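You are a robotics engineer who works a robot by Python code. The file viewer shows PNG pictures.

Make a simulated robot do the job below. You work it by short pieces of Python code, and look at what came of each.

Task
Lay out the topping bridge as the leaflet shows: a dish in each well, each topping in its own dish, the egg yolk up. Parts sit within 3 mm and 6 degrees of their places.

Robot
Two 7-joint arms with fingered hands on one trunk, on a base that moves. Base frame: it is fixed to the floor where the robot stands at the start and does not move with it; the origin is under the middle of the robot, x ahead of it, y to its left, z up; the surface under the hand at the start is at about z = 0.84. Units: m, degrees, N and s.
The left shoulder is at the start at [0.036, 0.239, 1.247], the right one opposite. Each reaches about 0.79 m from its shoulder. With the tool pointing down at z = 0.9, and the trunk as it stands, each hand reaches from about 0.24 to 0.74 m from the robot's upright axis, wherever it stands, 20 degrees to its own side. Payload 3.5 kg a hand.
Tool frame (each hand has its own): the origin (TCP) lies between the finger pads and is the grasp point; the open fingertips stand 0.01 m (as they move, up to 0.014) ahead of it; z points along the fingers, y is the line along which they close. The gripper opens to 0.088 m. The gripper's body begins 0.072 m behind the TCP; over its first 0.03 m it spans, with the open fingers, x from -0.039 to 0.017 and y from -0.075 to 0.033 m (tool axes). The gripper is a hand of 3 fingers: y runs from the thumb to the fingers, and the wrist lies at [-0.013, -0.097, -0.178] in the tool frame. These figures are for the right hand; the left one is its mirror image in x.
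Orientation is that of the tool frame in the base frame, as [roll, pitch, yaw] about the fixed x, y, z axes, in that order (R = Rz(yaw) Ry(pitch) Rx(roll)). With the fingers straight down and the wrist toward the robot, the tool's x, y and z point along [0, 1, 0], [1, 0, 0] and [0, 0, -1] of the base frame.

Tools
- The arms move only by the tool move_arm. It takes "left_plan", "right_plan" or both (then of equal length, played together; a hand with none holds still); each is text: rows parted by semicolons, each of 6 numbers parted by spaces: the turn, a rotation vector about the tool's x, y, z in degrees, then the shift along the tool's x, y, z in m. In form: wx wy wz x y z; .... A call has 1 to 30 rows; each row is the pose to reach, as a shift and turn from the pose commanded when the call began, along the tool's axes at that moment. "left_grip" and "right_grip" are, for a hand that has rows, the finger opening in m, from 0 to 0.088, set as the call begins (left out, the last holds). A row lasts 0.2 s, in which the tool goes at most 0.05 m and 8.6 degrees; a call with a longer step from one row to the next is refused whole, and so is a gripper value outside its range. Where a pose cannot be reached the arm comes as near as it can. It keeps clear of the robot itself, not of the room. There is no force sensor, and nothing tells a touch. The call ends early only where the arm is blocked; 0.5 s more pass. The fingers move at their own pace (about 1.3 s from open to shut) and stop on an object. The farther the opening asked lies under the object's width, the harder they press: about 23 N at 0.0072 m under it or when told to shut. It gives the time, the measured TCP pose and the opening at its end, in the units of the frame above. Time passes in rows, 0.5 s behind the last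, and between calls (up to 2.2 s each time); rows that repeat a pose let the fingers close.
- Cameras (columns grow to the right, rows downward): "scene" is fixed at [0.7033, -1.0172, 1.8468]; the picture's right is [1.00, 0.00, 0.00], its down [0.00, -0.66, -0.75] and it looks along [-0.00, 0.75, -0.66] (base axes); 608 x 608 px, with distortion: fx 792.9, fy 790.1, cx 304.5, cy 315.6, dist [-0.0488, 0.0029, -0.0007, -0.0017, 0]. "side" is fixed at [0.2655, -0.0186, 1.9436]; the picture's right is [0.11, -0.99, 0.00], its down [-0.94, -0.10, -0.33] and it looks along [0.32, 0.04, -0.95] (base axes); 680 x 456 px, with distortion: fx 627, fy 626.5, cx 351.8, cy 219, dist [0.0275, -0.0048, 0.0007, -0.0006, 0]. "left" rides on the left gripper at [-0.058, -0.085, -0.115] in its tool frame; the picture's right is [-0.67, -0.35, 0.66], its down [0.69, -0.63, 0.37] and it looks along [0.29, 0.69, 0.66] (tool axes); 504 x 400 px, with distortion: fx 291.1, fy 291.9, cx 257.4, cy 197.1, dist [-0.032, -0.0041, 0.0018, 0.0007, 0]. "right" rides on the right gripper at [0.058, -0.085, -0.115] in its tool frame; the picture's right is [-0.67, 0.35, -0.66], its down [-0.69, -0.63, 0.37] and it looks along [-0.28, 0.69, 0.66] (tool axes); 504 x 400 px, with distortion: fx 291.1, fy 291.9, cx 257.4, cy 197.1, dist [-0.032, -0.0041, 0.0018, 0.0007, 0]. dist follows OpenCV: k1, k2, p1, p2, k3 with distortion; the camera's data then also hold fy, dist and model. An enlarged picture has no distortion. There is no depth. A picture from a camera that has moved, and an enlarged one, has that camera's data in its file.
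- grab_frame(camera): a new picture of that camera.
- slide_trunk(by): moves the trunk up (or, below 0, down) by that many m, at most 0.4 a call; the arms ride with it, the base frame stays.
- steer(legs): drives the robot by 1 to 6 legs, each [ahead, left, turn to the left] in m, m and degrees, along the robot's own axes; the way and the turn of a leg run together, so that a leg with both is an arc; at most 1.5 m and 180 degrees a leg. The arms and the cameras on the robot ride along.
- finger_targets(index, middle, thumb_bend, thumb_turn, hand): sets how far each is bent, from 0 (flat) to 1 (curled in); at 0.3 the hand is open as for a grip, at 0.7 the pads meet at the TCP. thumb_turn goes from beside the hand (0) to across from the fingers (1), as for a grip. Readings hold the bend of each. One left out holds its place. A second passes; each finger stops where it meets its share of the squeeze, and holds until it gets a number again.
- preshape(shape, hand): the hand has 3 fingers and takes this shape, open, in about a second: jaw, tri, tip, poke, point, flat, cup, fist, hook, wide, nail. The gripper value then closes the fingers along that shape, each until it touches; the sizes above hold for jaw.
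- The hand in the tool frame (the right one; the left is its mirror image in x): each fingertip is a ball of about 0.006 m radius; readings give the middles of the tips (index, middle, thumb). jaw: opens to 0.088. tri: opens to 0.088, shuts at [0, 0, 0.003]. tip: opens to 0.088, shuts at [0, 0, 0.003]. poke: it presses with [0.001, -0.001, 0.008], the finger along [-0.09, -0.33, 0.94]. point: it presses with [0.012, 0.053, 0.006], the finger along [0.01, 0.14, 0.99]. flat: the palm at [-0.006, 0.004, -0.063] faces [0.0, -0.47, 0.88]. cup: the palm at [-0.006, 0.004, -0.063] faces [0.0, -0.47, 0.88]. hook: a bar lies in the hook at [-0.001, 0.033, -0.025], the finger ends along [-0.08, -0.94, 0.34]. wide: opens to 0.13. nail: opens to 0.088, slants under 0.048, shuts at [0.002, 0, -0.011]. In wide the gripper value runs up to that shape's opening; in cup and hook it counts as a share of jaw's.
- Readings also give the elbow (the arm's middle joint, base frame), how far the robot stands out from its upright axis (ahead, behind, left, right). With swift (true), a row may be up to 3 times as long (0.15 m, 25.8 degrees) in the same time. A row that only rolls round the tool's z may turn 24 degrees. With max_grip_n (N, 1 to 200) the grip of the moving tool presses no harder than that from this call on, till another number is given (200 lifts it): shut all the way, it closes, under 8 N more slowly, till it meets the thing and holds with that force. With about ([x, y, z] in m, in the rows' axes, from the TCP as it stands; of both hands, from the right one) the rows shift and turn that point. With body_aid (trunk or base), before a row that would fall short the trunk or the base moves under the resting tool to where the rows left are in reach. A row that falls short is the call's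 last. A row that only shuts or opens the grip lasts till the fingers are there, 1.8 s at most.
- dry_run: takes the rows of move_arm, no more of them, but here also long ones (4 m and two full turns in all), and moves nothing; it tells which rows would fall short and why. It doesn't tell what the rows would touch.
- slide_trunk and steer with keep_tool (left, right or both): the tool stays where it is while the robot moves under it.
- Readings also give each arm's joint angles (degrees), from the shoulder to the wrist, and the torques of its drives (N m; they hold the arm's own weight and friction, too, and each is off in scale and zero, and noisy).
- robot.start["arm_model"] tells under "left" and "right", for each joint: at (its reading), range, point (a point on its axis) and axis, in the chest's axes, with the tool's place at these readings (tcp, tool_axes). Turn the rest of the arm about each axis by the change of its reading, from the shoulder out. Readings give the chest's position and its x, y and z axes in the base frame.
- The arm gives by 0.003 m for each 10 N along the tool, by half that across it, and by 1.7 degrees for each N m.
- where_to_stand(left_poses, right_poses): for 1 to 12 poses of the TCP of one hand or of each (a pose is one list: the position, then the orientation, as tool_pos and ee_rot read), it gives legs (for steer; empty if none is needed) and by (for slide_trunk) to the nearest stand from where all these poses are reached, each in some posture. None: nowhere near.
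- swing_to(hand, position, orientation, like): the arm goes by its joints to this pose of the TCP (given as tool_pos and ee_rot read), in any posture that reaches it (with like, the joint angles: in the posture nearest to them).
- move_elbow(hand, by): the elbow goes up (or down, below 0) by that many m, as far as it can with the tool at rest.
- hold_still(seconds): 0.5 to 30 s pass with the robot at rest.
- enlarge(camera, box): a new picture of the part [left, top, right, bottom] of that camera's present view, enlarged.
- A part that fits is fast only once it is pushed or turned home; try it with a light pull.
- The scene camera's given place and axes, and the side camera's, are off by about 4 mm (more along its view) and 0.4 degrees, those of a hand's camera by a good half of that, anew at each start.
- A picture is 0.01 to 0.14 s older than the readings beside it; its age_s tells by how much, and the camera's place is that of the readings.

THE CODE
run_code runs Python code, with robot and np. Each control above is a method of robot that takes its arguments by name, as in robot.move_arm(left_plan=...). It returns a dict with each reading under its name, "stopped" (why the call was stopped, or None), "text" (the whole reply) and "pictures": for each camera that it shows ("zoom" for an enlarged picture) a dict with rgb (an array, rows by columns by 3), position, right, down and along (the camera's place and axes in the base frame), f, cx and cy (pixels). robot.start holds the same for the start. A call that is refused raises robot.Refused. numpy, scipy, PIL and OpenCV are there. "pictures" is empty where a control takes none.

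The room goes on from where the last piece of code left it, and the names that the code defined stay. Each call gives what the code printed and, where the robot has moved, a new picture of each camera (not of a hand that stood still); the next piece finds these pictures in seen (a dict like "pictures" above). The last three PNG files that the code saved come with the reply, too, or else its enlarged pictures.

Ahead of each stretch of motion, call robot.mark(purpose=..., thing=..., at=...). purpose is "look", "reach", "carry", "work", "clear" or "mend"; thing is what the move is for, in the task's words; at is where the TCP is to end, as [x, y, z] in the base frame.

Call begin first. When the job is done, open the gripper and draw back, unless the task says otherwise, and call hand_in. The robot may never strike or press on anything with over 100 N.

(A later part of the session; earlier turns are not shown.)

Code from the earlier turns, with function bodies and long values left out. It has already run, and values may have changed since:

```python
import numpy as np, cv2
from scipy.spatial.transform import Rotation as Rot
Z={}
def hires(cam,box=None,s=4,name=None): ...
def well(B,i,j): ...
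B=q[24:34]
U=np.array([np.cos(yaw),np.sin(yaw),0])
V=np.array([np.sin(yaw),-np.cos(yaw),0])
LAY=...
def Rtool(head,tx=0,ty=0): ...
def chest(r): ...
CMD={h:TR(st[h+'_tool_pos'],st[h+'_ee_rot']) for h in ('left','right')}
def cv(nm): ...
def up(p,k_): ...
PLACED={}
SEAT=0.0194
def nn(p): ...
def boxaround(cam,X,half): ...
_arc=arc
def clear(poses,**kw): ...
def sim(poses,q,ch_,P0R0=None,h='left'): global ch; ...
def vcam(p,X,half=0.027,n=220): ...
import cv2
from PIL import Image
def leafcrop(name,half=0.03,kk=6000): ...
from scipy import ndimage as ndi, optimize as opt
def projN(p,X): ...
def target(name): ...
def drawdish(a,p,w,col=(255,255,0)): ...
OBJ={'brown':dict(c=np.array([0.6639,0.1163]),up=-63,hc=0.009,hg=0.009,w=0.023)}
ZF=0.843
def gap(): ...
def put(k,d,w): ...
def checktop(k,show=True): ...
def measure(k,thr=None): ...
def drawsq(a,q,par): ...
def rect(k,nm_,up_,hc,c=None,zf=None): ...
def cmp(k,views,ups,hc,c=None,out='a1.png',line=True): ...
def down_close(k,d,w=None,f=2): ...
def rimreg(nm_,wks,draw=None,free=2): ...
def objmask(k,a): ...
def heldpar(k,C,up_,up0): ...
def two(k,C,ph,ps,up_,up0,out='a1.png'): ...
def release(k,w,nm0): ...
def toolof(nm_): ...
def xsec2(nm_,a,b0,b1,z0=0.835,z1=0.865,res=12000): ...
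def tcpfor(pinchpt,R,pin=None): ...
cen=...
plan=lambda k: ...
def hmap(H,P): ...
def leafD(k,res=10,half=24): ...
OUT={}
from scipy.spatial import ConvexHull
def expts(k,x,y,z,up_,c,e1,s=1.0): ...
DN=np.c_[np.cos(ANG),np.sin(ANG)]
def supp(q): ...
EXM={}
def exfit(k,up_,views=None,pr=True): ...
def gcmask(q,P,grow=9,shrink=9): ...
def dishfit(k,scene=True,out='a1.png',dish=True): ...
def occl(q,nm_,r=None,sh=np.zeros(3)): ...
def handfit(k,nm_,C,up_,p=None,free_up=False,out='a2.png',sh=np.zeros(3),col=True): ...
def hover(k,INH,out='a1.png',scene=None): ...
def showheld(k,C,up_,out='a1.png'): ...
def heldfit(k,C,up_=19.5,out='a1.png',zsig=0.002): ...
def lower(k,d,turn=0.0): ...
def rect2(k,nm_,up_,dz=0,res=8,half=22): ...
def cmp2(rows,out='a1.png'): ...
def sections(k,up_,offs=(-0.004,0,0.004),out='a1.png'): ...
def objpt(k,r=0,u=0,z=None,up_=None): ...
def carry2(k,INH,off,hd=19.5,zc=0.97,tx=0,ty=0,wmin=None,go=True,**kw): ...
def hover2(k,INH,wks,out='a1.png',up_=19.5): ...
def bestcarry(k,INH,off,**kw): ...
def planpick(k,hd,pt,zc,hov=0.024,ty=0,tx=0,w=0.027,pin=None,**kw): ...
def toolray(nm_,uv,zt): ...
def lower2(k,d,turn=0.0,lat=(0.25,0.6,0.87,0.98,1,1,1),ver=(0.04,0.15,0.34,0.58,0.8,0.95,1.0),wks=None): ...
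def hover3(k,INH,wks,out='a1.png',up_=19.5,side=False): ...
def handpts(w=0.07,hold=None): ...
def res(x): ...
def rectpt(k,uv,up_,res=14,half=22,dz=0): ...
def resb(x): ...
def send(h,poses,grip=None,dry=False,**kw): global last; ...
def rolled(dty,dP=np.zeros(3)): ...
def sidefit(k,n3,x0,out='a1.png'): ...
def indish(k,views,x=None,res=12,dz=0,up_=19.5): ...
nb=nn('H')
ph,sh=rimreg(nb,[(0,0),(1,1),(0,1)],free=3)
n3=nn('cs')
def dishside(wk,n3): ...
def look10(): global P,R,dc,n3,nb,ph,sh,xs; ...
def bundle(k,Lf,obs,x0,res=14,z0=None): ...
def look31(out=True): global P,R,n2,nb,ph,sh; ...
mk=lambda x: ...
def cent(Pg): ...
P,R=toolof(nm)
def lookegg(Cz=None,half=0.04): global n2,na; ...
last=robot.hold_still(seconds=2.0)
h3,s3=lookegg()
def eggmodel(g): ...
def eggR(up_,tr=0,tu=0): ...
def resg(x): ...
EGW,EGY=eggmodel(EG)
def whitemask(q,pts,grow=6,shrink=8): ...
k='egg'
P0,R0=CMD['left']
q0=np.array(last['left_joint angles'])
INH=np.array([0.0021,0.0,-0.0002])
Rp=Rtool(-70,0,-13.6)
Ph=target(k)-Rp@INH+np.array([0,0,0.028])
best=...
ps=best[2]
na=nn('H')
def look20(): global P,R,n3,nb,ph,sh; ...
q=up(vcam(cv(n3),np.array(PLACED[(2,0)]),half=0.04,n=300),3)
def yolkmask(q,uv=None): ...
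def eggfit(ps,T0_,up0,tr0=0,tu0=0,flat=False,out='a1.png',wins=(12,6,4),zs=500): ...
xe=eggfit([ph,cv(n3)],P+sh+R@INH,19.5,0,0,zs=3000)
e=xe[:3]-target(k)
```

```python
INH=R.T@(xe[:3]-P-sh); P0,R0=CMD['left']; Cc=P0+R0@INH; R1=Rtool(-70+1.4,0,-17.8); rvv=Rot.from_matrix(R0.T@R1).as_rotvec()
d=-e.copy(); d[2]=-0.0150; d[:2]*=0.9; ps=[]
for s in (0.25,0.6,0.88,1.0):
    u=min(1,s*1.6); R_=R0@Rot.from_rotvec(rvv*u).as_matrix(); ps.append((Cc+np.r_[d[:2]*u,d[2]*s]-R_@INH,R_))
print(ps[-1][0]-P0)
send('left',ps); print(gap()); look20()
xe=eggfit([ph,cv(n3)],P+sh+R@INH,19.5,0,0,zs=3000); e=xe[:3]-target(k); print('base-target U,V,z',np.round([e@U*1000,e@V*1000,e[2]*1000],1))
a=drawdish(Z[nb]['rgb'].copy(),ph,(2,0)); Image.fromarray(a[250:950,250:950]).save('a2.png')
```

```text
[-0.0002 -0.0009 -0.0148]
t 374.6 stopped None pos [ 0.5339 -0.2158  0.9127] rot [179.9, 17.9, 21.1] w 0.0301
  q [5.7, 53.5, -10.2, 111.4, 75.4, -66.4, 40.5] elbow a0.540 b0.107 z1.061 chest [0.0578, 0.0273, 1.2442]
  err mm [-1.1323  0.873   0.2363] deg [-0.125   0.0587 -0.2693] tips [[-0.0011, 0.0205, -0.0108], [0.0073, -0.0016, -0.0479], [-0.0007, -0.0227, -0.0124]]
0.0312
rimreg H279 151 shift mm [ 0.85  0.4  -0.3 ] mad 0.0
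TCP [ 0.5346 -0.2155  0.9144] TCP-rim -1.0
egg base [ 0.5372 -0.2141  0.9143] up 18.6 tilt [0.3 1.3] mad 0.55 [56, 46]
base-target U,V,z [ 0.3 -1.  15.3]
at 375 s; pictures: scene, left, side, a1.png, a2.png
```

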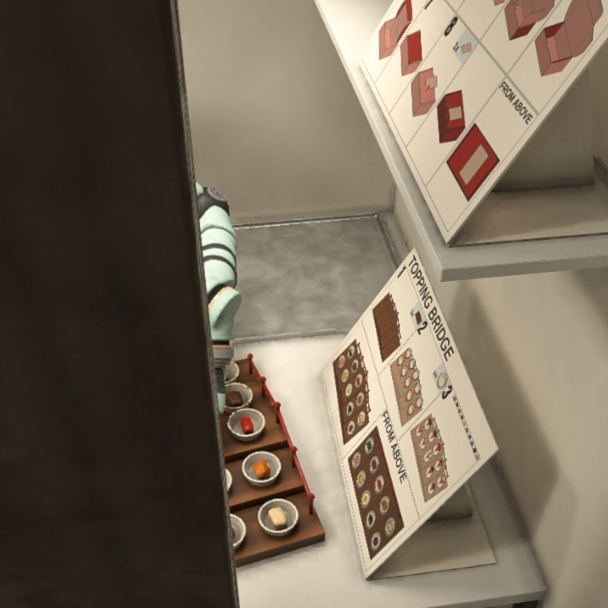

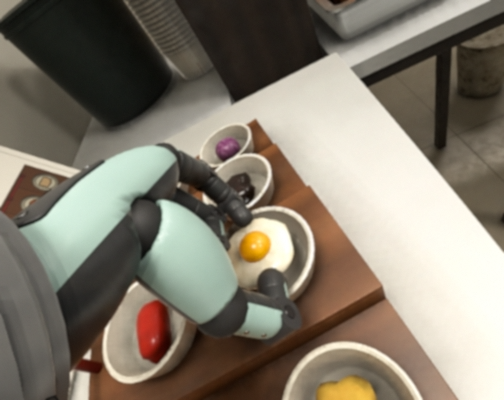

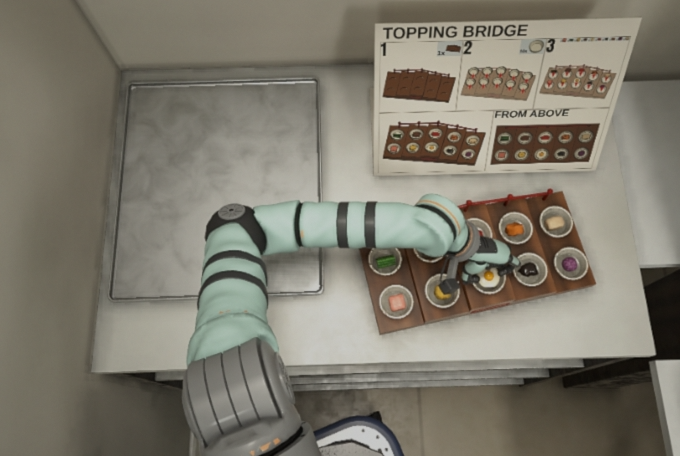

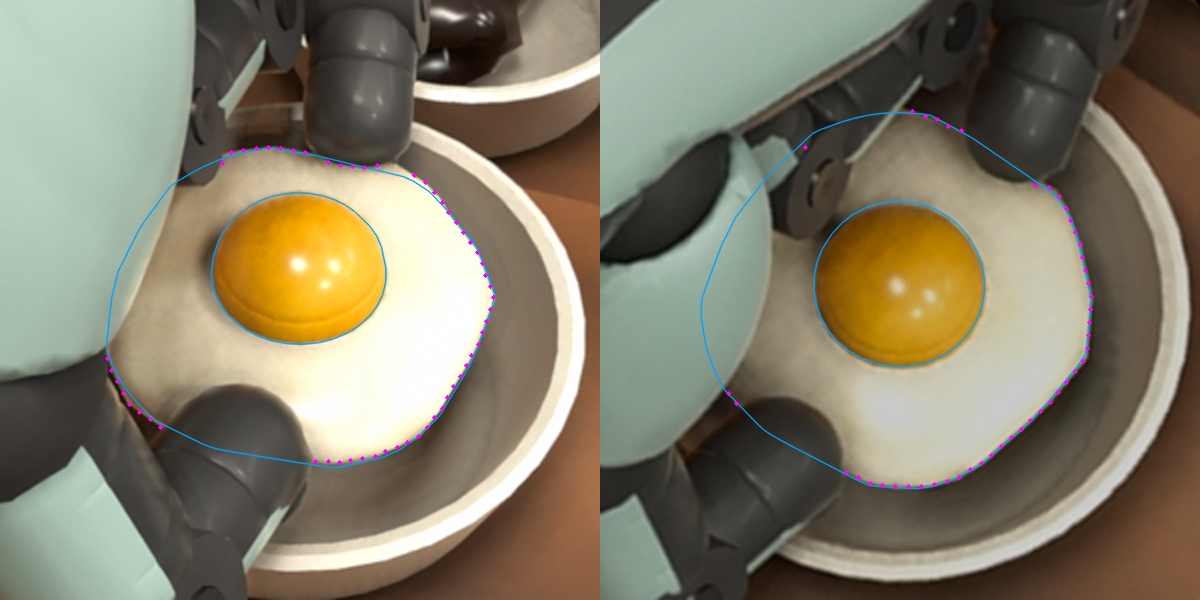

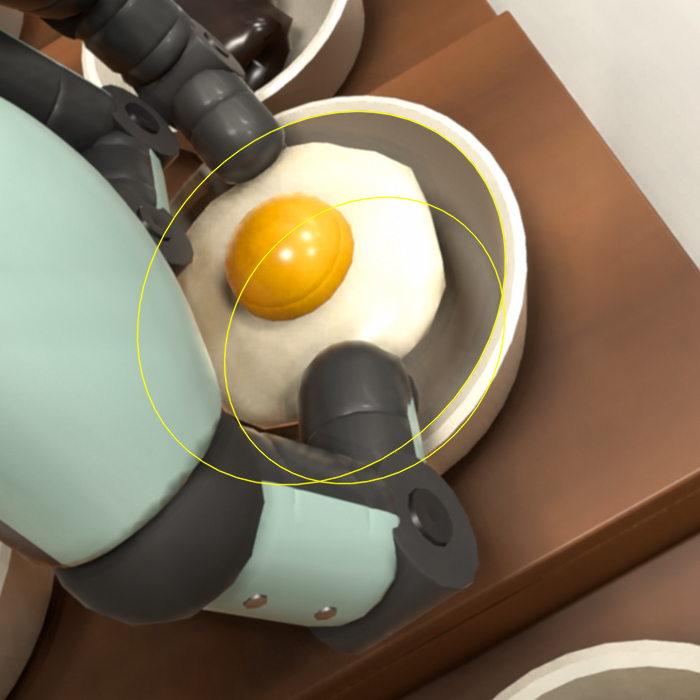

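```python
P0,R0=CMD['left']; d=0.0009*V+np.array([0,0,-0.0014])
send('left',[(P0+d,R0)])
robot.mark(purpose='clear',thing='egg',at=[float(x) for x in CMD['left'][0]+np.array([0,0,0.04])])
send('left',[CMD['left']],grip=0.042,max_grip_n=200); print(gap()); look20()
Image.fromarray(drawdish(Z[nb]['rgb'].copy(),ph,(2,0))[250:950,250:950]).save('a2.png')
q=up(vcam(cv(n3),np.array(PLACED[(2,0)]),half=0.04,n=300),3); Image.fromarray(drawdish(q['rgb'].copy(),q,(2,0))).save('a3.png')
```

```text
t 375.1 stopped None pos [ 0.5338 -0.2167  0.9133] rot [179.9, 17.9, 21.1] w 0.0301
  q [5.9, 53.3, -10.4, 111.1, 75.2, -66.3, 40.5] elbow a0.537 b0.106 z1.059 chest [0.0579, 0.0273, 1.2442]
  err mm [-1.5329  0.8213  2.2363] deg [-0.125   0.0587 -0.2693] tips [[-0.0011, 0.0205, -0.0108], [0.0073, -0.0016, -0.0479], [-0.0007, -0.0227, -0.0124]]
t 376.3 stopped None pos [ 0.5341 -0.216   0.9139] rot [179.9, 17.9, 21.0] w 0.043
  q [6.0, 53.4, -10.3, 111.1, 75.3, -66.5, 40.6] elbow a0.539 b0.107 z1.061 chest [0.0575, 0.0275, 1.2443]
  err mm [-1.2329  1.5213  2.8363] deg [-0.1249  0.0588 -0.3693] tips [[0.0003, 0.0267, -0.0103], [0.0077, -0.0014, -0.0465], [-0.0004, -0.0287, -0.0112]]
0.0434
rimreg H281 152 shift mm [ 0.05 -0.6  -0.89] mad 0.1
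TCP [ 0.5344 -0.2166  0.9138] TCP-rim -1.7
at 377 s; pictures: scene, left, side, a2.png, a3.png
```

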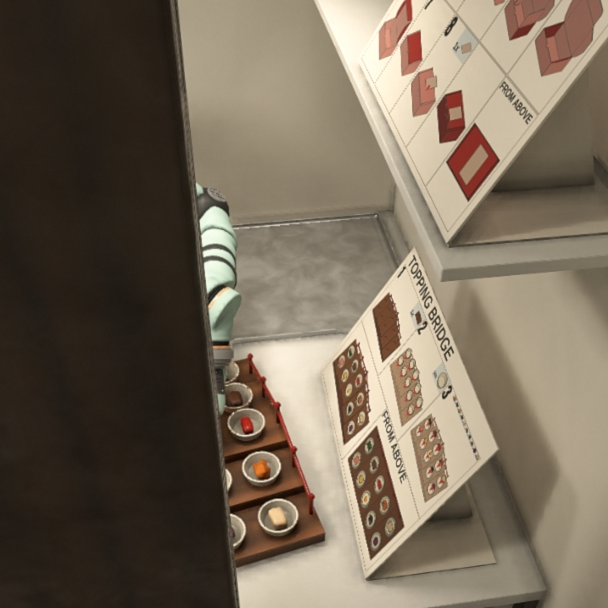

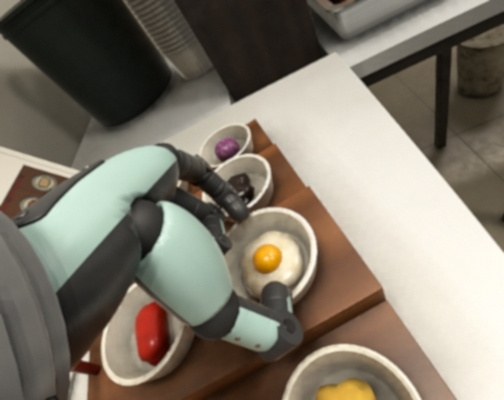

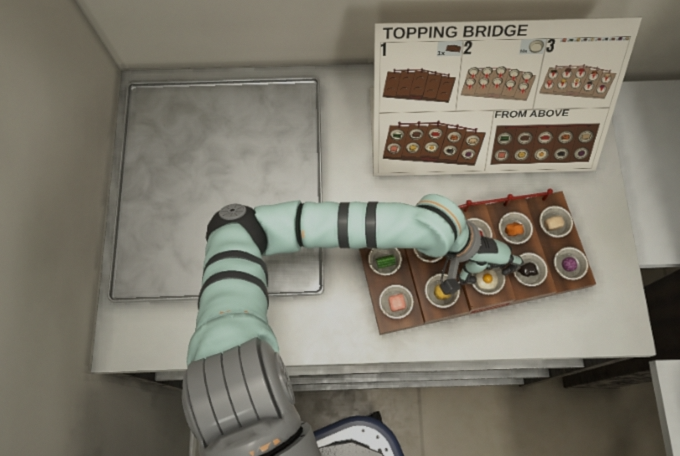

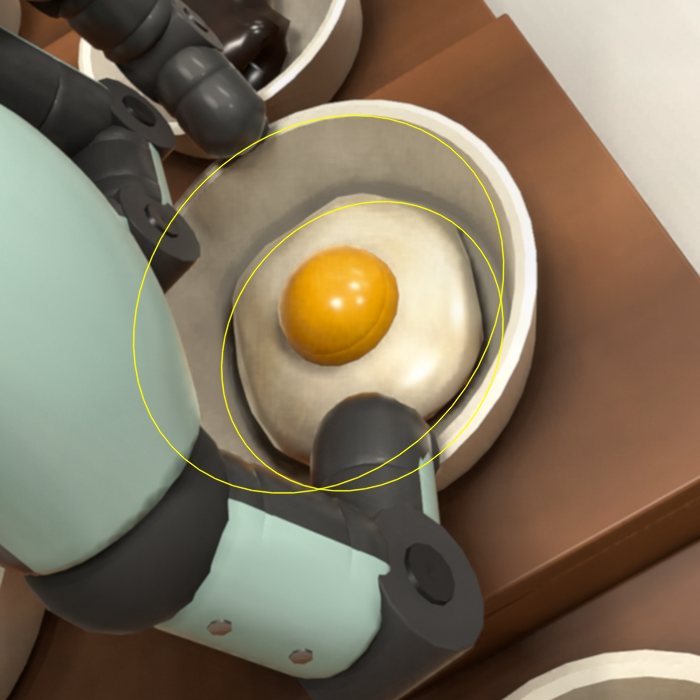

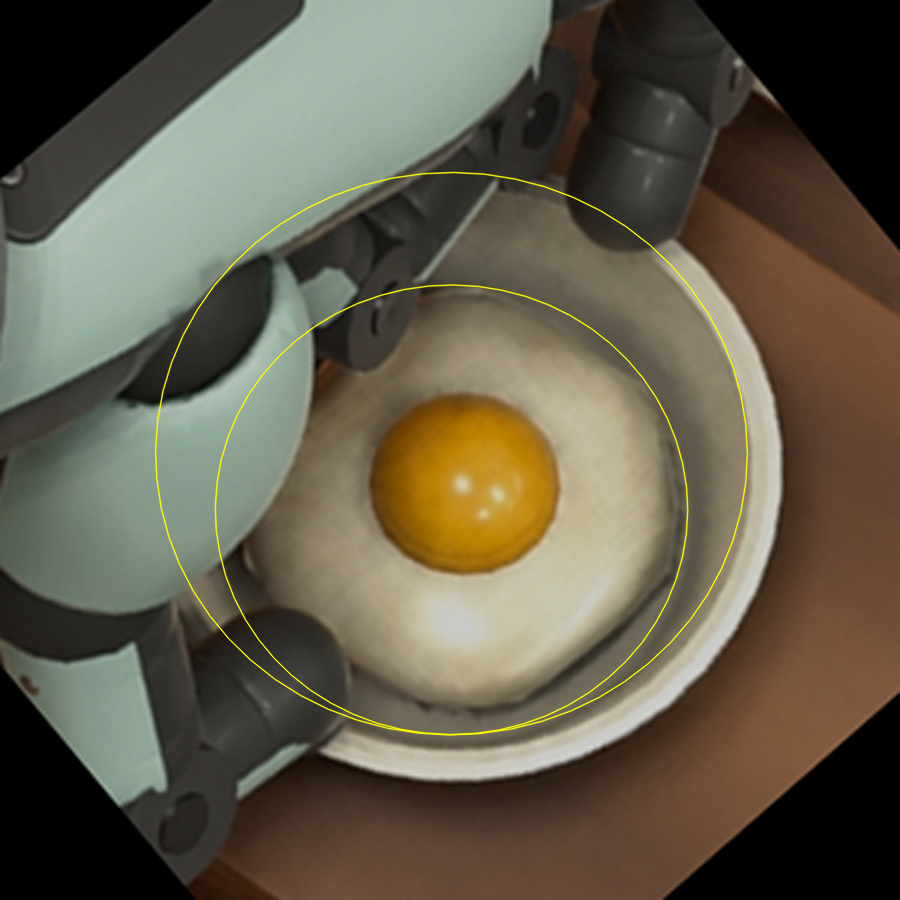

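```python
dc=dishside((2,0),n3)
ph,sh=rimreg(nb,[(2,1),(1,0),(3,0)],free=3)
xe=eggfit([ph,cv(n3)],np.r_[np.array(well(B,2,0))[:2],target(k)[2]],19.5,0,0,zs=1000,wins=(9,5,3)); e=xe[:3]-np.r_[np.array(well(B,2,0))[:2],target(k)[2]]; print('from well U,V,z',np.round([e@U*1000,e@V*1000,e[2]*1000],1))
Ex=EXM[k].copy(); EXM[k][2]=ZF+0.0047
Image.fromarray(indish(k,[n3],x=xe,res=13,up_=19.5)).save('a2.png'); EXM[k]=Ex
```

```text
dish (2, 0) U,V 0.6 -1.4 R 0.02932 41
rimreg H281 112 shift mm [-0.01 -0.58 -0.85] mad 0.01
egg base [ 0.5366 -0.2155  0.8982] up 16.6 tilt [-0.9  1.1] mad 0.72 [65, 41]
from well U,V,z [ 0.   0.  -0.7]
at 377 s; pictures: a1.png, a2.png
```

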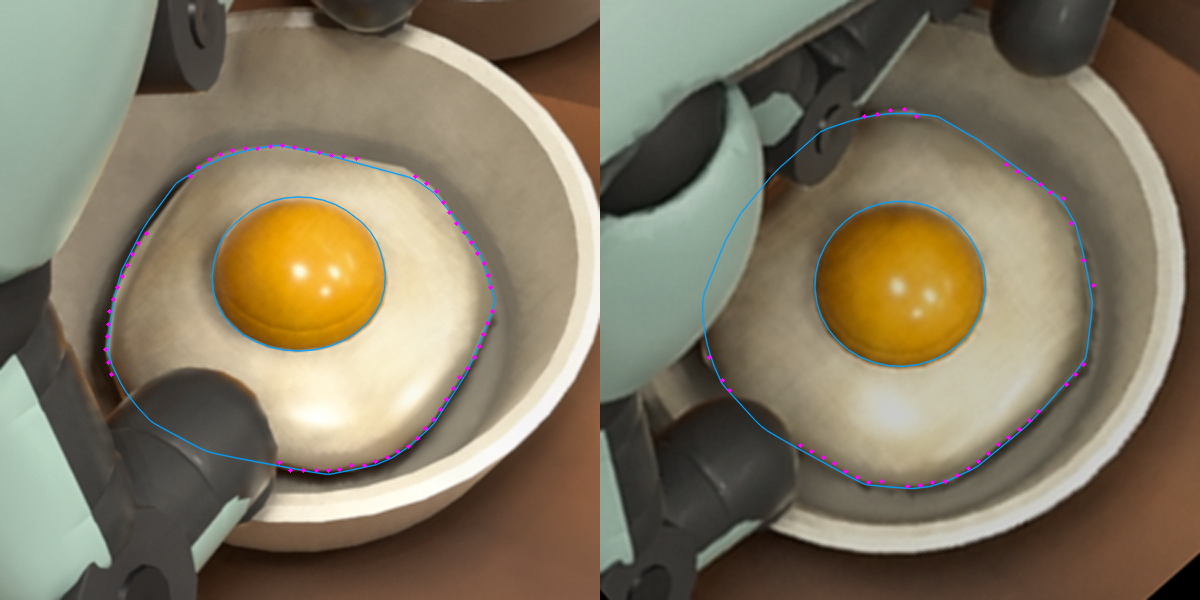

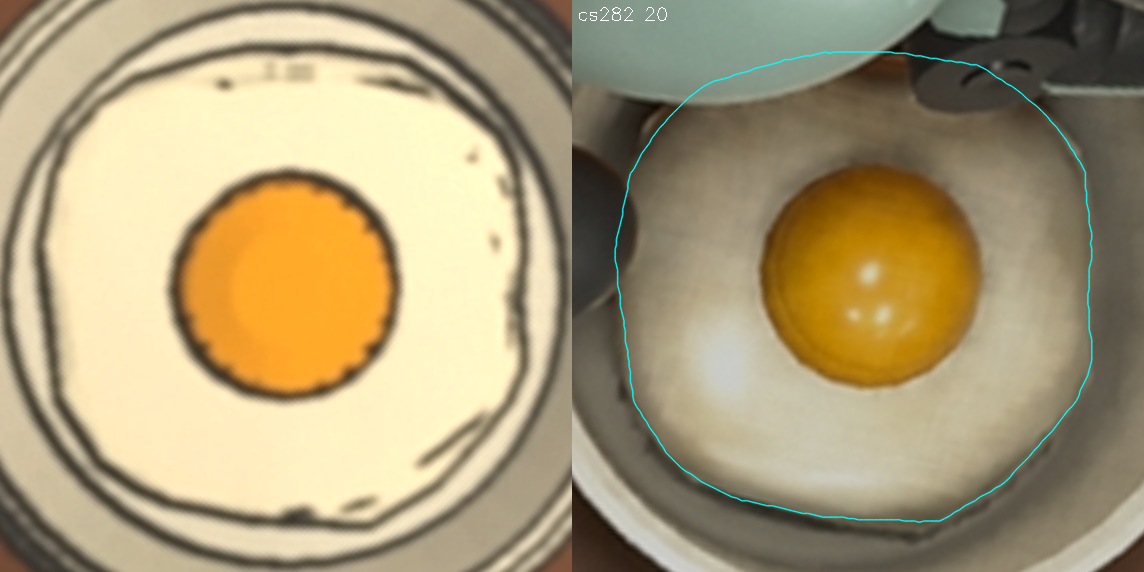

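```python
PLACED[(2,0)]=dc
P0,R0=CMD['left']; q0=np.array(last['left_joint angles']); pre=[(P0+np.array([0,0,z]),R0) for z in (0.006,0.022,0.042)]
for Pe,hd in (((0.64,0.17,1.0),-30),((0.66,0.15,1.0),-40),((0.68,0.17,1.0),-45),((0.66,0.18,1.0),-10)):
    ps=_arc(pre[-1][0],R0,np.array(Pe),Rtool(hd),1.0,a=0.03,b=0.0,rmin=0.3,bulge=-0.03)
    print(Pe,hd,len(ps),clear(ps,w=0.088,q=q0)); print('   ',sim(pre+ps,q0,chest(last),(P0,R0))[1])
```

```text
(0.64, 0.17, 1.0) -30 13 [('wallL', -0.0239, 12.0)]
    q -57 42 54 126 82 -69 34 | E a0.39 b0.35 z1.16 | zmin 1.061 bmax 0.353 err 0.0000 margin 8(j1) rows 16
(0.66, 0.15, 1.0) -40 13 [('wallL', -0.0099, 12.0)]
    q -53 46 53 120 89 -69 22 | E a0.42 b0.34 z1.16 | zmin 1.061 bmax 0.338 err 0.0000 margin 13(j1) rows 16
(0.68, 0.17, 1.0) -45 14 [('wallL', -0.0049, 13.0)]
    q -51 47 55 112 98 -71 9 | E a0.43 b0.33 z1.15 | zmin 1.061 bmax 0.334 err 0.0000 margin 15(j1) rows 17
(0.66, 0.18, 1.0) -10 14 [('wallL', -0.0173, 13.0)]
    q -56 45 52 127 70 -78 63 | E a0.41 b0.35 z1.16 | zmin 1.061 bmax 0.346 err 0.0000 margin 10(j1) rows 17
at 377 s; pictures: none, as the robot has not moved
```

```python
for Pe,hd,ty in (((0.76,0.14,0.96),-45,0),((0.78,0.14,0.96),-60,0),((0.78,0.16,0.95),-20,0),((0.74,0.12,0.95),-60,0),((0.80,0.17,0.95),-45,0),((0.72,0.10,0.95),-70,-10)):
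    ps=_arc(pre[-1][0],R0,np.array(Pe),Rtool(hd,0,ty),0.985,a=0.03,b=0.0,rmin=0.3,bulge=-0.02)
    print(Pe,hd,len(ps),clear(ps,w=0.088,q=q0)); print('   ',sim(pre+ps,q0,chest(last),(P0,R0))[1])
```

```text
(0.76, 0.14, 0.96) -45 14 []
    q -37 57 42 93 95 -66 2 | E a0.49 b0.28 z1.14 | zmin 1.061 bmax 0.280 err 0.0000 margin 29(j1) rows 17
(0.78, 0.14, 0.96) -60 14 [('leaflet', 0.0232, 9.7)]
    q -29 60 41 79 109 -75 -19 | E a0.51 b0.25 z1.13 | zmin 1.061 bmax 0.253 err 0.0000 margin 30(j4) rows 17
(0.78, 0.16, 0.95) -20 15 [('leaflet', 0.0176, 9.7)]
    q -37 57 39 94 74 -63 36 | E a0.49 b0.28 z1.14 | zmin 1.061 bmax 0.281 err 0.0000 margin 28(j1) rows 18
(0.74, 0.12, 0.95) -60 13 []
    q -34 56 41 92 104 -70 -12 | E a0.49 b0.27 z1.13 | zmin 1.061 bmax 0.273 err 0.0000 margin 29(j4) rows 16
(0.8, 0.17, 0.95) -45 15 [('leaflet', 0.0092, 9.7)]
    q -30 59 42 78 100 -68 -8 | E a0.51 b0.26 z1.13 | zmin 1.061 bmax 0.259 err 0.0000 margin 30(j4) rows 18
(0.72, 0.1, 0.95) -70 13 []
    q -29 58 38 85 121 -82 -18 | E a0.51 b0.25 z1.13 | zmin 1.061 bmax 0.255 err 0.0000 margin 30(j4) rows 16
at 377 s; pictures: none, as the robot has not moved
```

```python
Pe=np.array([0.735,0.135,0.96]); ps=_arc(pre[-1][0],R0,Pe,Rtool(-60),0.99,a=0.03,b=0.0,rmin=0.3,bulge=-0.035)
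cl=clear(ps,w=0.088,q=q0); print(len(ps),cl); print('   ',sim(pre+ps,q0,chest(last),(P0,R0))[1]); assert not cl or cl[0][1]>0.02
robot.mark(purpose='clear',thing='egg',at=[float(x) for x in Pe])
send('left',pre); send('left',ps,grip=0.088)
C=np.r_[B[0],B[1],0.89]; n=nn('cs'); hires('side',[350,175,605,345],5,n); Image.fromarray(Z[n]['rgb']).save('a1.png')
n=nn('cs'); hires('side',[488,128,608,175],6,n); Image.fromarray(up(Z[n],2)['rgb']).save('a2.png')
```

```text
13 []
    q -36 55 44 93 106 -72 -13 | E a0.48 b0.28 z1.13 | zmin 1.061 bmax 0.282 err 0.0000 margin 28(j4) rows 16
t 378.1 stopped None pos [ 0.534  -0.2163  0.9549] rot [179.9, 17.8, 21.1] w 0.0421
  q [7.7, 58.1, -8.6, 115.2, 79.8, -70.0, 46.0] elbow a0.556 b0.104 z1.085 chest [0.0578, 0.0274, 1.2442]
  err mm [-1.3329  1.2213  1.8363] deg [-0.0887 -0.0345 -0.2694] tips [[0.0003, 0.0267, -0.0103], [0.0065, -0.0026, -0.0399], [0.0, -0.0272, -0.0122]]
t 381.7 stopped None pos [0.7339 0.1352 0.9606] rot [179.8, 0.1, 30.0] w 0.0806
  q [-37.3, 54.6, 45.4, 94.3, 106.6, -73.4, -12.8] elbow a0.484 b0.284 z1.131 chest [0.059, 0.0299, 1.2444]
  err mm [-1.1  0.2  0.6] deg [-0.2232 -0.0134  0.0002] tips [[0.0003, 0.0465, 0.0022], [0.0065, -0.0026, -0.0399], [-0.0001, -0.0496, 0.0011]]
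at 390 s; pictures: scene, left, side, a1.png, a2.png
```

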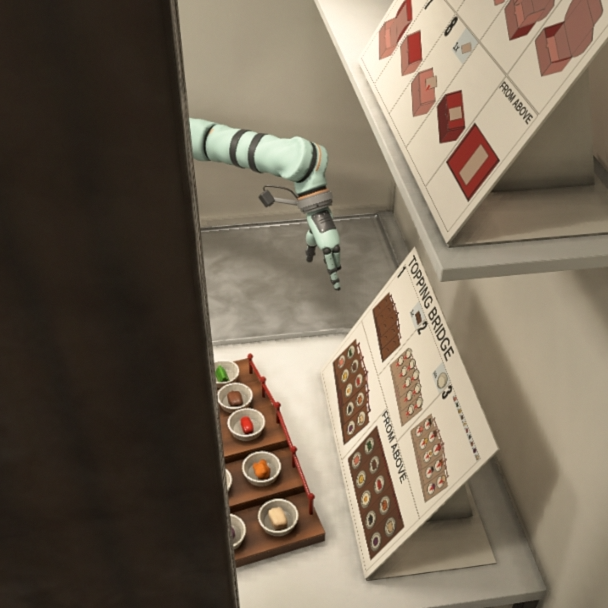

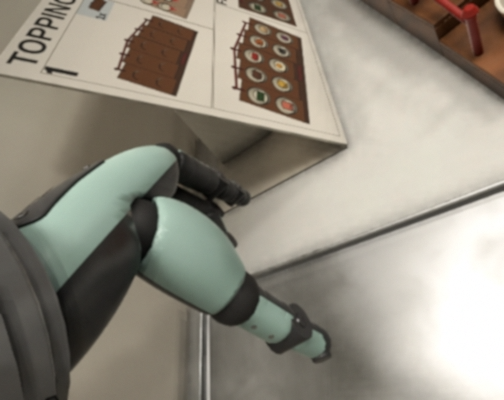

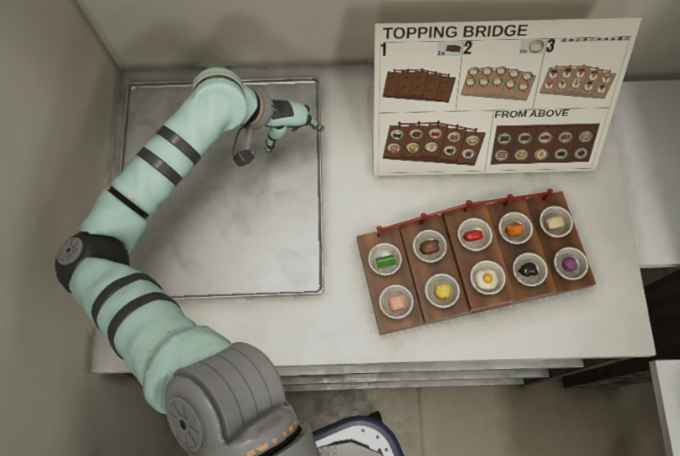

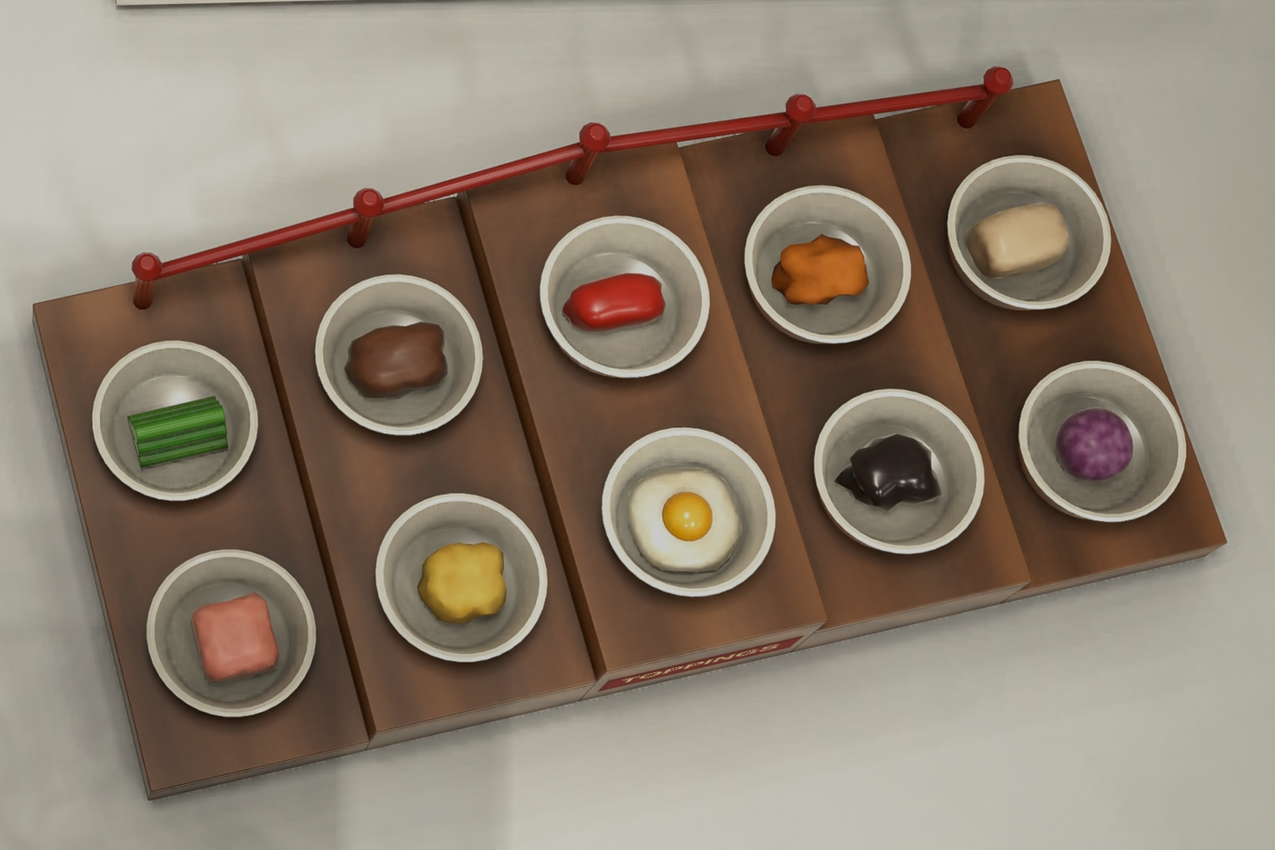

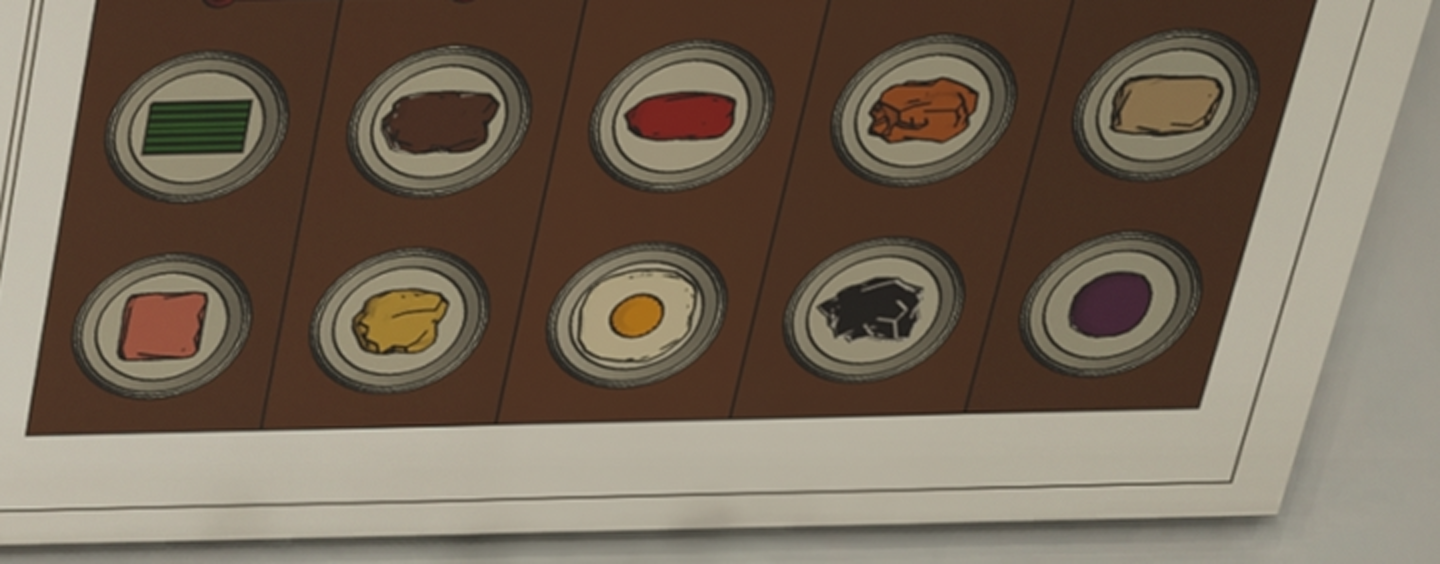

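```python
FIN={}
for k in ['green','brown','red','orange','tofu','ham','yellow','egg','black','purple']:
    wk=LAY[k]; c=np.array(well(B,*wk))+[0,0,SEAT]; n=nn('cs'); hires('side',boxaround('side',c,28),6,n); d_=dishside(wk,n); PLACED[wk]=d_
    if k=='egg': x=eggfit([cv(n)],np.r_[c[:2],target(k)[2]],19.5,flat=True,out='tmp.png'); x=np.r_[x[:2],x[3]]; e=x[:2]-c[:2]; print('egg from well',np.round([e@U[:2]*1000,e@V[:2]*1000],1))
    else: x=sidefit(k,n,np.r_[c[:2],19.5],out='tmp.png')
    print('    from dish',round(np.linalg.norm(x[:2]-d_[:2])*1000,1),'from well',round(np.linalg.norm(x[:2]-c[:2])*1000,1)); FIN[k]=(n,x,d_)
def pair(k):
    n,x,d_=FIN[k]; Ex=EXM[k].copy(); c=np.array(well(B,*LAY[k])); EXM[k]=np.r_[c[:2],target(k)[2]+Ex[2]-ZF,19.5,Ex[4:]]
    try:
        L=np.clip(leafD(k,8,22)*1.3,0,255).astype(np.uint8) if k in cen else cv2.resize(np.clip(leafcrop(k)[42:306,47:311]*1.4,0,255).astype(np.uint8),(352,352))
        return np.vstack([L,rect2(k,n,19.5,res=8)])
    finally: EXM[k]=Ex
Image.fromarray(np.hstack([pair(k) for k in ['green','brown','red','orange','tofu']])).save('a1.png')
Image.fromarray(np.hstack([pair(k) for k in ['ham','yellow','egg','black','purple']])).save('a2.png')
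```

```text
dish (0, 1) U,V 0.5 -1.3 R 0.02897 72
Traceback (most recent call last):
  File "code253", line 5, in <module>
    else: x=sidefit(k,n,np.r_[c[:2],19.5],out='tmp.png')
            ~~~~~~~^^^^^^^^^^^^^^^^^^^^^^^^^^^^^^^^^^^^^
  File "code221", line 6, in sidefit
    m=EXM[k]; C=np.r_[x0[:2],target(k)[2]+m[2]-ZF]; q=vcam(cv(n3),C); x=np.array(x0,float); mk=lambda x:expts(k,x[0],x[1],C[2],x[2],*m[4:7])
      ~~~^^^
KeyError: 'green'
at 392 s; pictures: 2027_zoom.png
```

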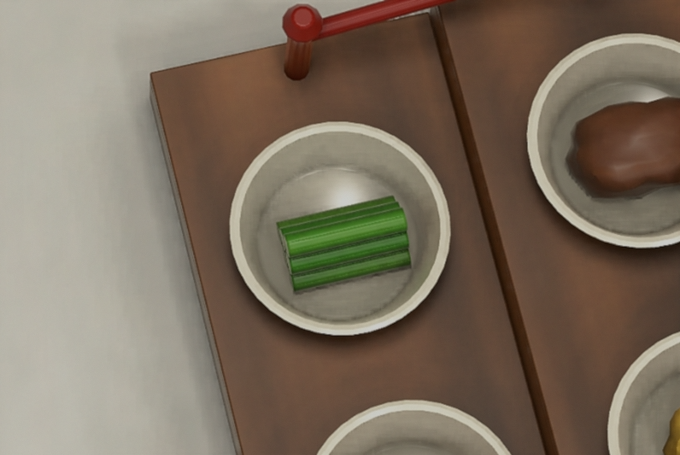

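```python
print(list(EXM),list(OUT),list(cen),OBJ.get('green'))
if 'green' not in OUT: OUT['green']=np.array([[-.0165,-.009],[.0165,-.009],[.0165,.009],[-.0165,.009]])
print(OUT['green'].min(0),OUT['green'].max(0))
EXM['green']=np.r_[0,0,ZF+0.004,19.5,0.004,0.5,0.975]
FIN={}
for k in ['green','brown','red','orange','tofu','ham','yellow','egg','black','purple']:
    wk=LAY[k]; c=np.array(well(B,*wk))+[0,0,SEAT]; n=nn('cs'); hires('side',boxaround('side',c,28),6,n); d_=dishside(wk,n); PLACED[wk]=d_
    if k=='egg': x=eggfit([cv(n)],np.r_[c[:2],target(k)[2]],19.5,flat=True,out='tmp.png'); x=np.r_[x[:2],x[3]]; e=x[:2]-c[:2]; print('egg from well',np.round([e@U[:2]*1000,e@V[:2]*1000],1))
    else: x=sidefit(k,n,np.r_[c[:2],19.5],out='tmp.png')
    print('    from dish',round(np.linalg.norm(x[:2]-d_[:2])*1000,1),'from well',round(np.linalg.norm(x[:2]-c[:2])*1000,1)); FIN[k]=(n,x,d_)
def pair(k,res=8):
    n,x,d_=FIN[k]; Ex=EXM[k].copy(); c=np.array(well(B,*LAY[k])); EXM[k]=np.r_[c[:2],target(k)[2]+Ex[2]-ZF,19.5,Ex[4:]]
    try:
        L=np.clip(leafD(k,res,22)*1.3,0,255).astype(np.uint8) if k in cen else cv2.resize(np.clip(leafcrop(k)[42:306,47:311]*1.4,0,255).astype(np.uint8),(44*res,44*res))
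        return np.vstack([L,rect2(k,n,19.5,res=res)])
    finally: EXM[k]=Ex
Image.fromarray(np.hstack([pair(k) for k in ['green','brown','red','orange','tofu']])).save('a1.png')
Image.fromarray(np.hstack([pair(k) for k in ['ham','yellow','egg','black','purple']])).save('a2.png')
```

```text
['tofu', 'red', 'brown', 'black', 'orange', 'yellow', 'ham', 'egg', 'purple'] ['tofu', 'purple', 'orange', 'black', 'red', 'egg', 'brown', 'yellow', 'ham'] ['tofu', 'purple', 'orange', 'black', 'red', 'egg', 'brown', 'yellow'] None
[-0.0165 -0.009 ] [0.0165 0.009 ]
dish (0, 1) U,V 0.5 -1.3 R 0.02897 72
green side: from well U,V -1.0 0.3 turn -1.5 rms 1.3
    from dish 2.2 from well 1.0
dish (1, 1) U,V 1.5 0.1 R 0.02896 72
brown side: from well U,V 1.6 0.3 turn 1.7 rms 1.2
    from dish 0.3 from well 1.6
dish (2, 1) U,V -0.4 -0.5 R 0.02897 72
red side: from well U,V 0.1 -2.4 turn -1.0 rms 1.5
    from dish 2.0 from well 2.4
dish (3, 1) U,V -0.2 -1.1 R 0.02897 72
orange side: from well U,V -0.1 -1.0 turn -7.2 rms 2.1
    from dish 0.2 from well 1.0
dish (4, 1) U,V -0.1 0.8 R 0.02895 72
tofu side: from well U,V -0.4 0.0 turn 3.2 rms 1.3
    from dish 0.9 from well 0.4
dish (0, 0) U,V 1.1 -0.5 R 0.02896 72
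ham side: from well U,V 0.3 1.7 turn 1.2 rms 1.3
    from dish 2.3 from well 1.7
dish (1, 0) U,V -1.1 0.1 R 0.02896 72
yellow side: from well U,V -1.8 1.3 turn -2.6 rms 0.9
    from dish 1.3 from well 2.2
dish (2, 0) U,V 0.2 -1.2 R 0.02896 72
egg base [ 0.5364 -0.2155  0.899 ] up 19.5 tilt [-0.  0.] mad 0.92 [44]
egg from well [-0.2 -0. ]
    from dish 1.2 from well 0.2
dish (3, 0) U,V 1.1 -0.0 R 0.02897 72
black side: from well U,V 2.4 0.3 turn -1.0 rms 2.2
    from dish 1.4 from well 2.4
dish (4, 0) U,V -1.2 0.6 R 0.02897 72
purple side: from well U,V -0.7 0.6 turn -4.8 rms 1.2
    from dish 0.5 from well 0.9
at 414 s; pictures: tmp.png, a1.png, a2.png
```

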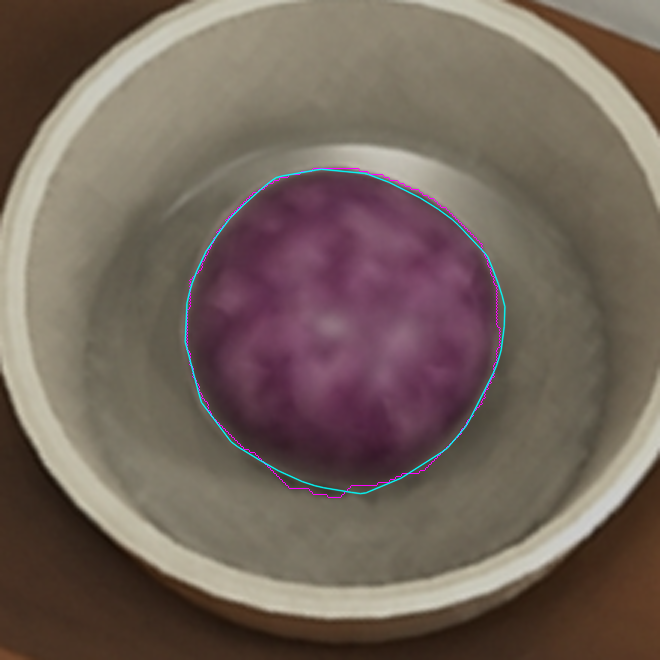

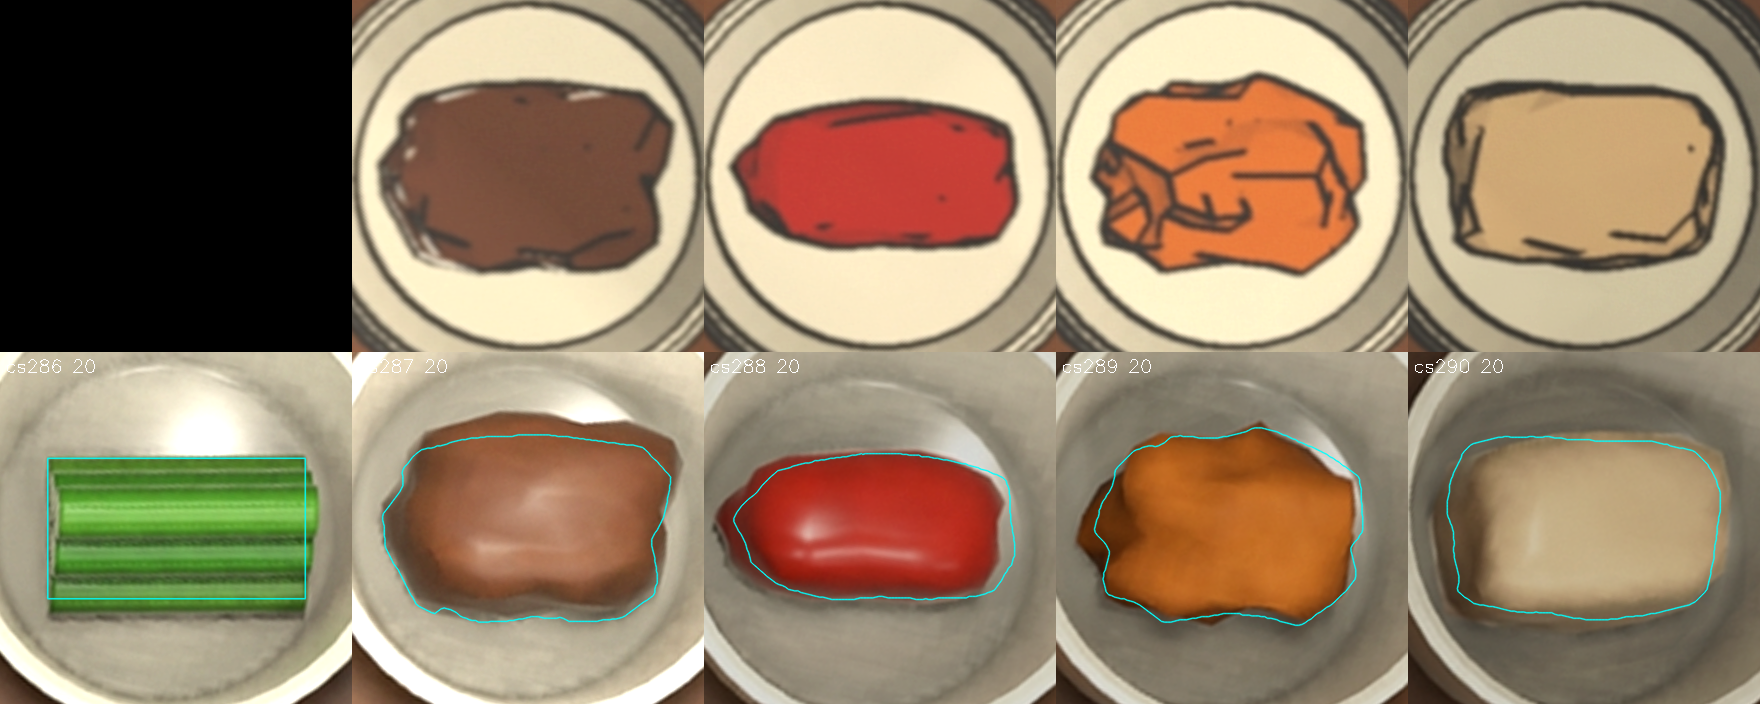

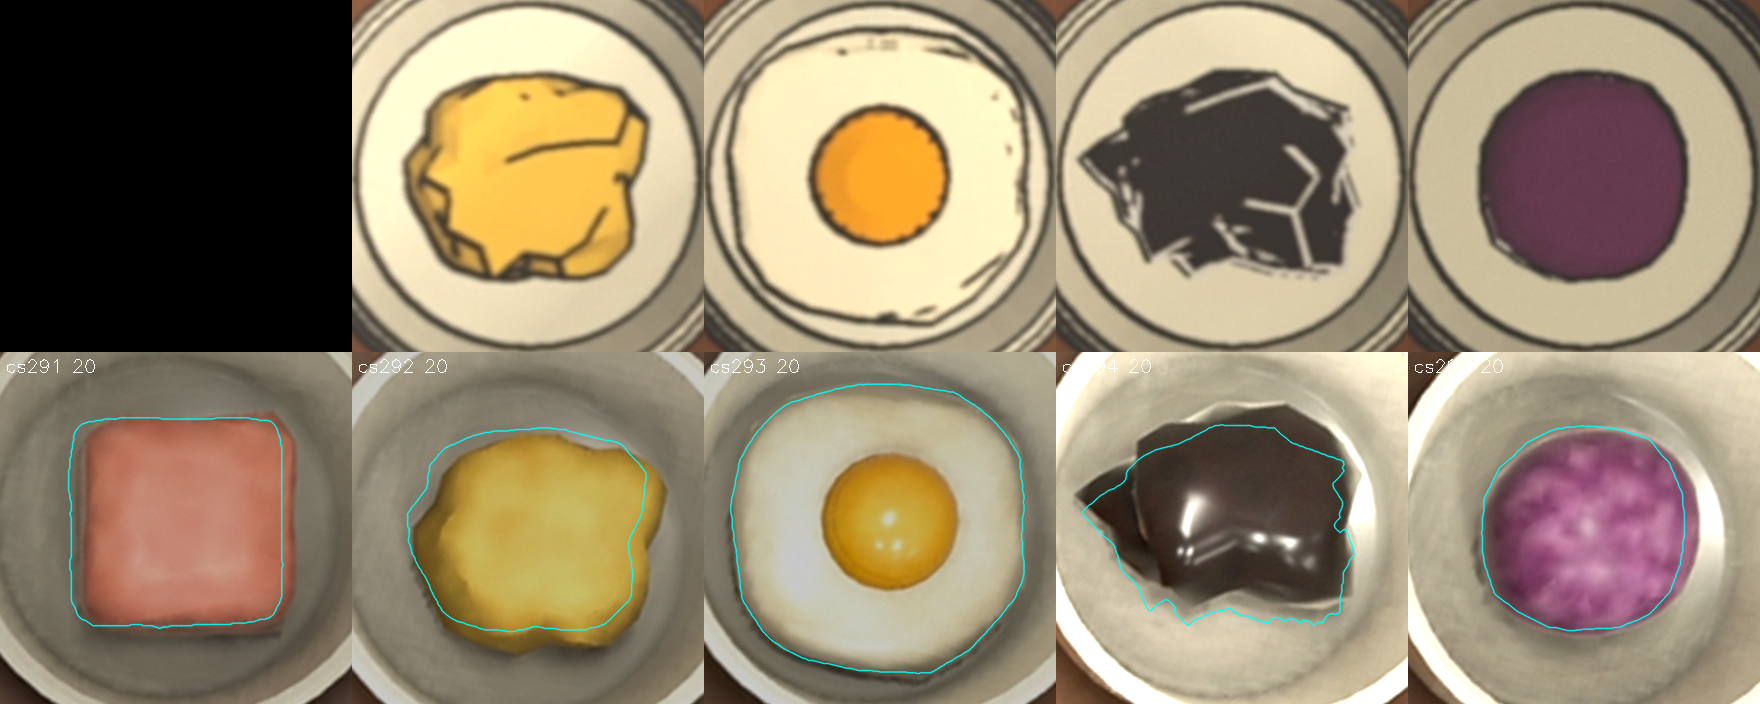

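```python
REG={}
_cv=cv
for n,w in (('H253',[(3,1),(2,1),(4,1)]),('H261',[(3,1),(2,1),(4,1)]),('H221',[(4,0),(3,0)]),('H217',[(3,0),(3,1)]),('H281',[(2,1),(1,0),(3,0)])): REG[n]=rimreg(n,w,free=3)[0]
def cv(n): return REG[n] if n in REG else _cv(n)
for k in ('red','orange'):
    c=np.array(well(B,*LAY[k]))+[0,0,0.01]; n=nn('sc'); hires('scene',boxaround('scene',c,24),6,n); FIN[k+'_sc']=n
Image.fromarray(indish('red',[FIN['red'][0],FIN['red_sc'],'H261'],x=np.array(well(B,2,1)),res=11)).save('a1.png')
Image.fromarray(indish('black',[FIN['black'][0],'H221','H217'],x=np.array(well(B,3,0)),res=11)).save('a2.png')
Image.fromarray(indish('orange',[FIN['orange'][0],FIN['orange_sc']],x=np.array(well(B,3,1)),res=14)).save('a3.png'); print({k:(v if isinstance(v,str) else v[0]) for k,v in FIN.items()})
```

```text
rimreg H253 216 shift mm [ 0.44 -0.48 -0.6 ] mad 0.1
rimreg H261 224 shift mm [-0.14 -0.04  0.55] mad 0.1
rimreg H221 133 shift mm [ 0.2  -1.   -0.29] mad 0.1
rimreg H217 78 shift mm [ 0.65  0.1  -0.6 ] mad 0.0
rimreg H281 113 shift mm [-0.   -0.61 -0.88] mad 0.0
{'green': 'cs286', 'brown': 'cs287', 'red': 'cs288', 'orange': 'cs289', 'tofu': 'cs290', 'ham': 'cs291', 'yellow': 'cs292', 'egg': 'cs293', 'black': 'cs294', 'purple': 'cs295', 'red_sc': 'sc296', 'orange_sc': 'sc297'}
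at 418 s; pictures: a1.png, a2.png, a3.png
```

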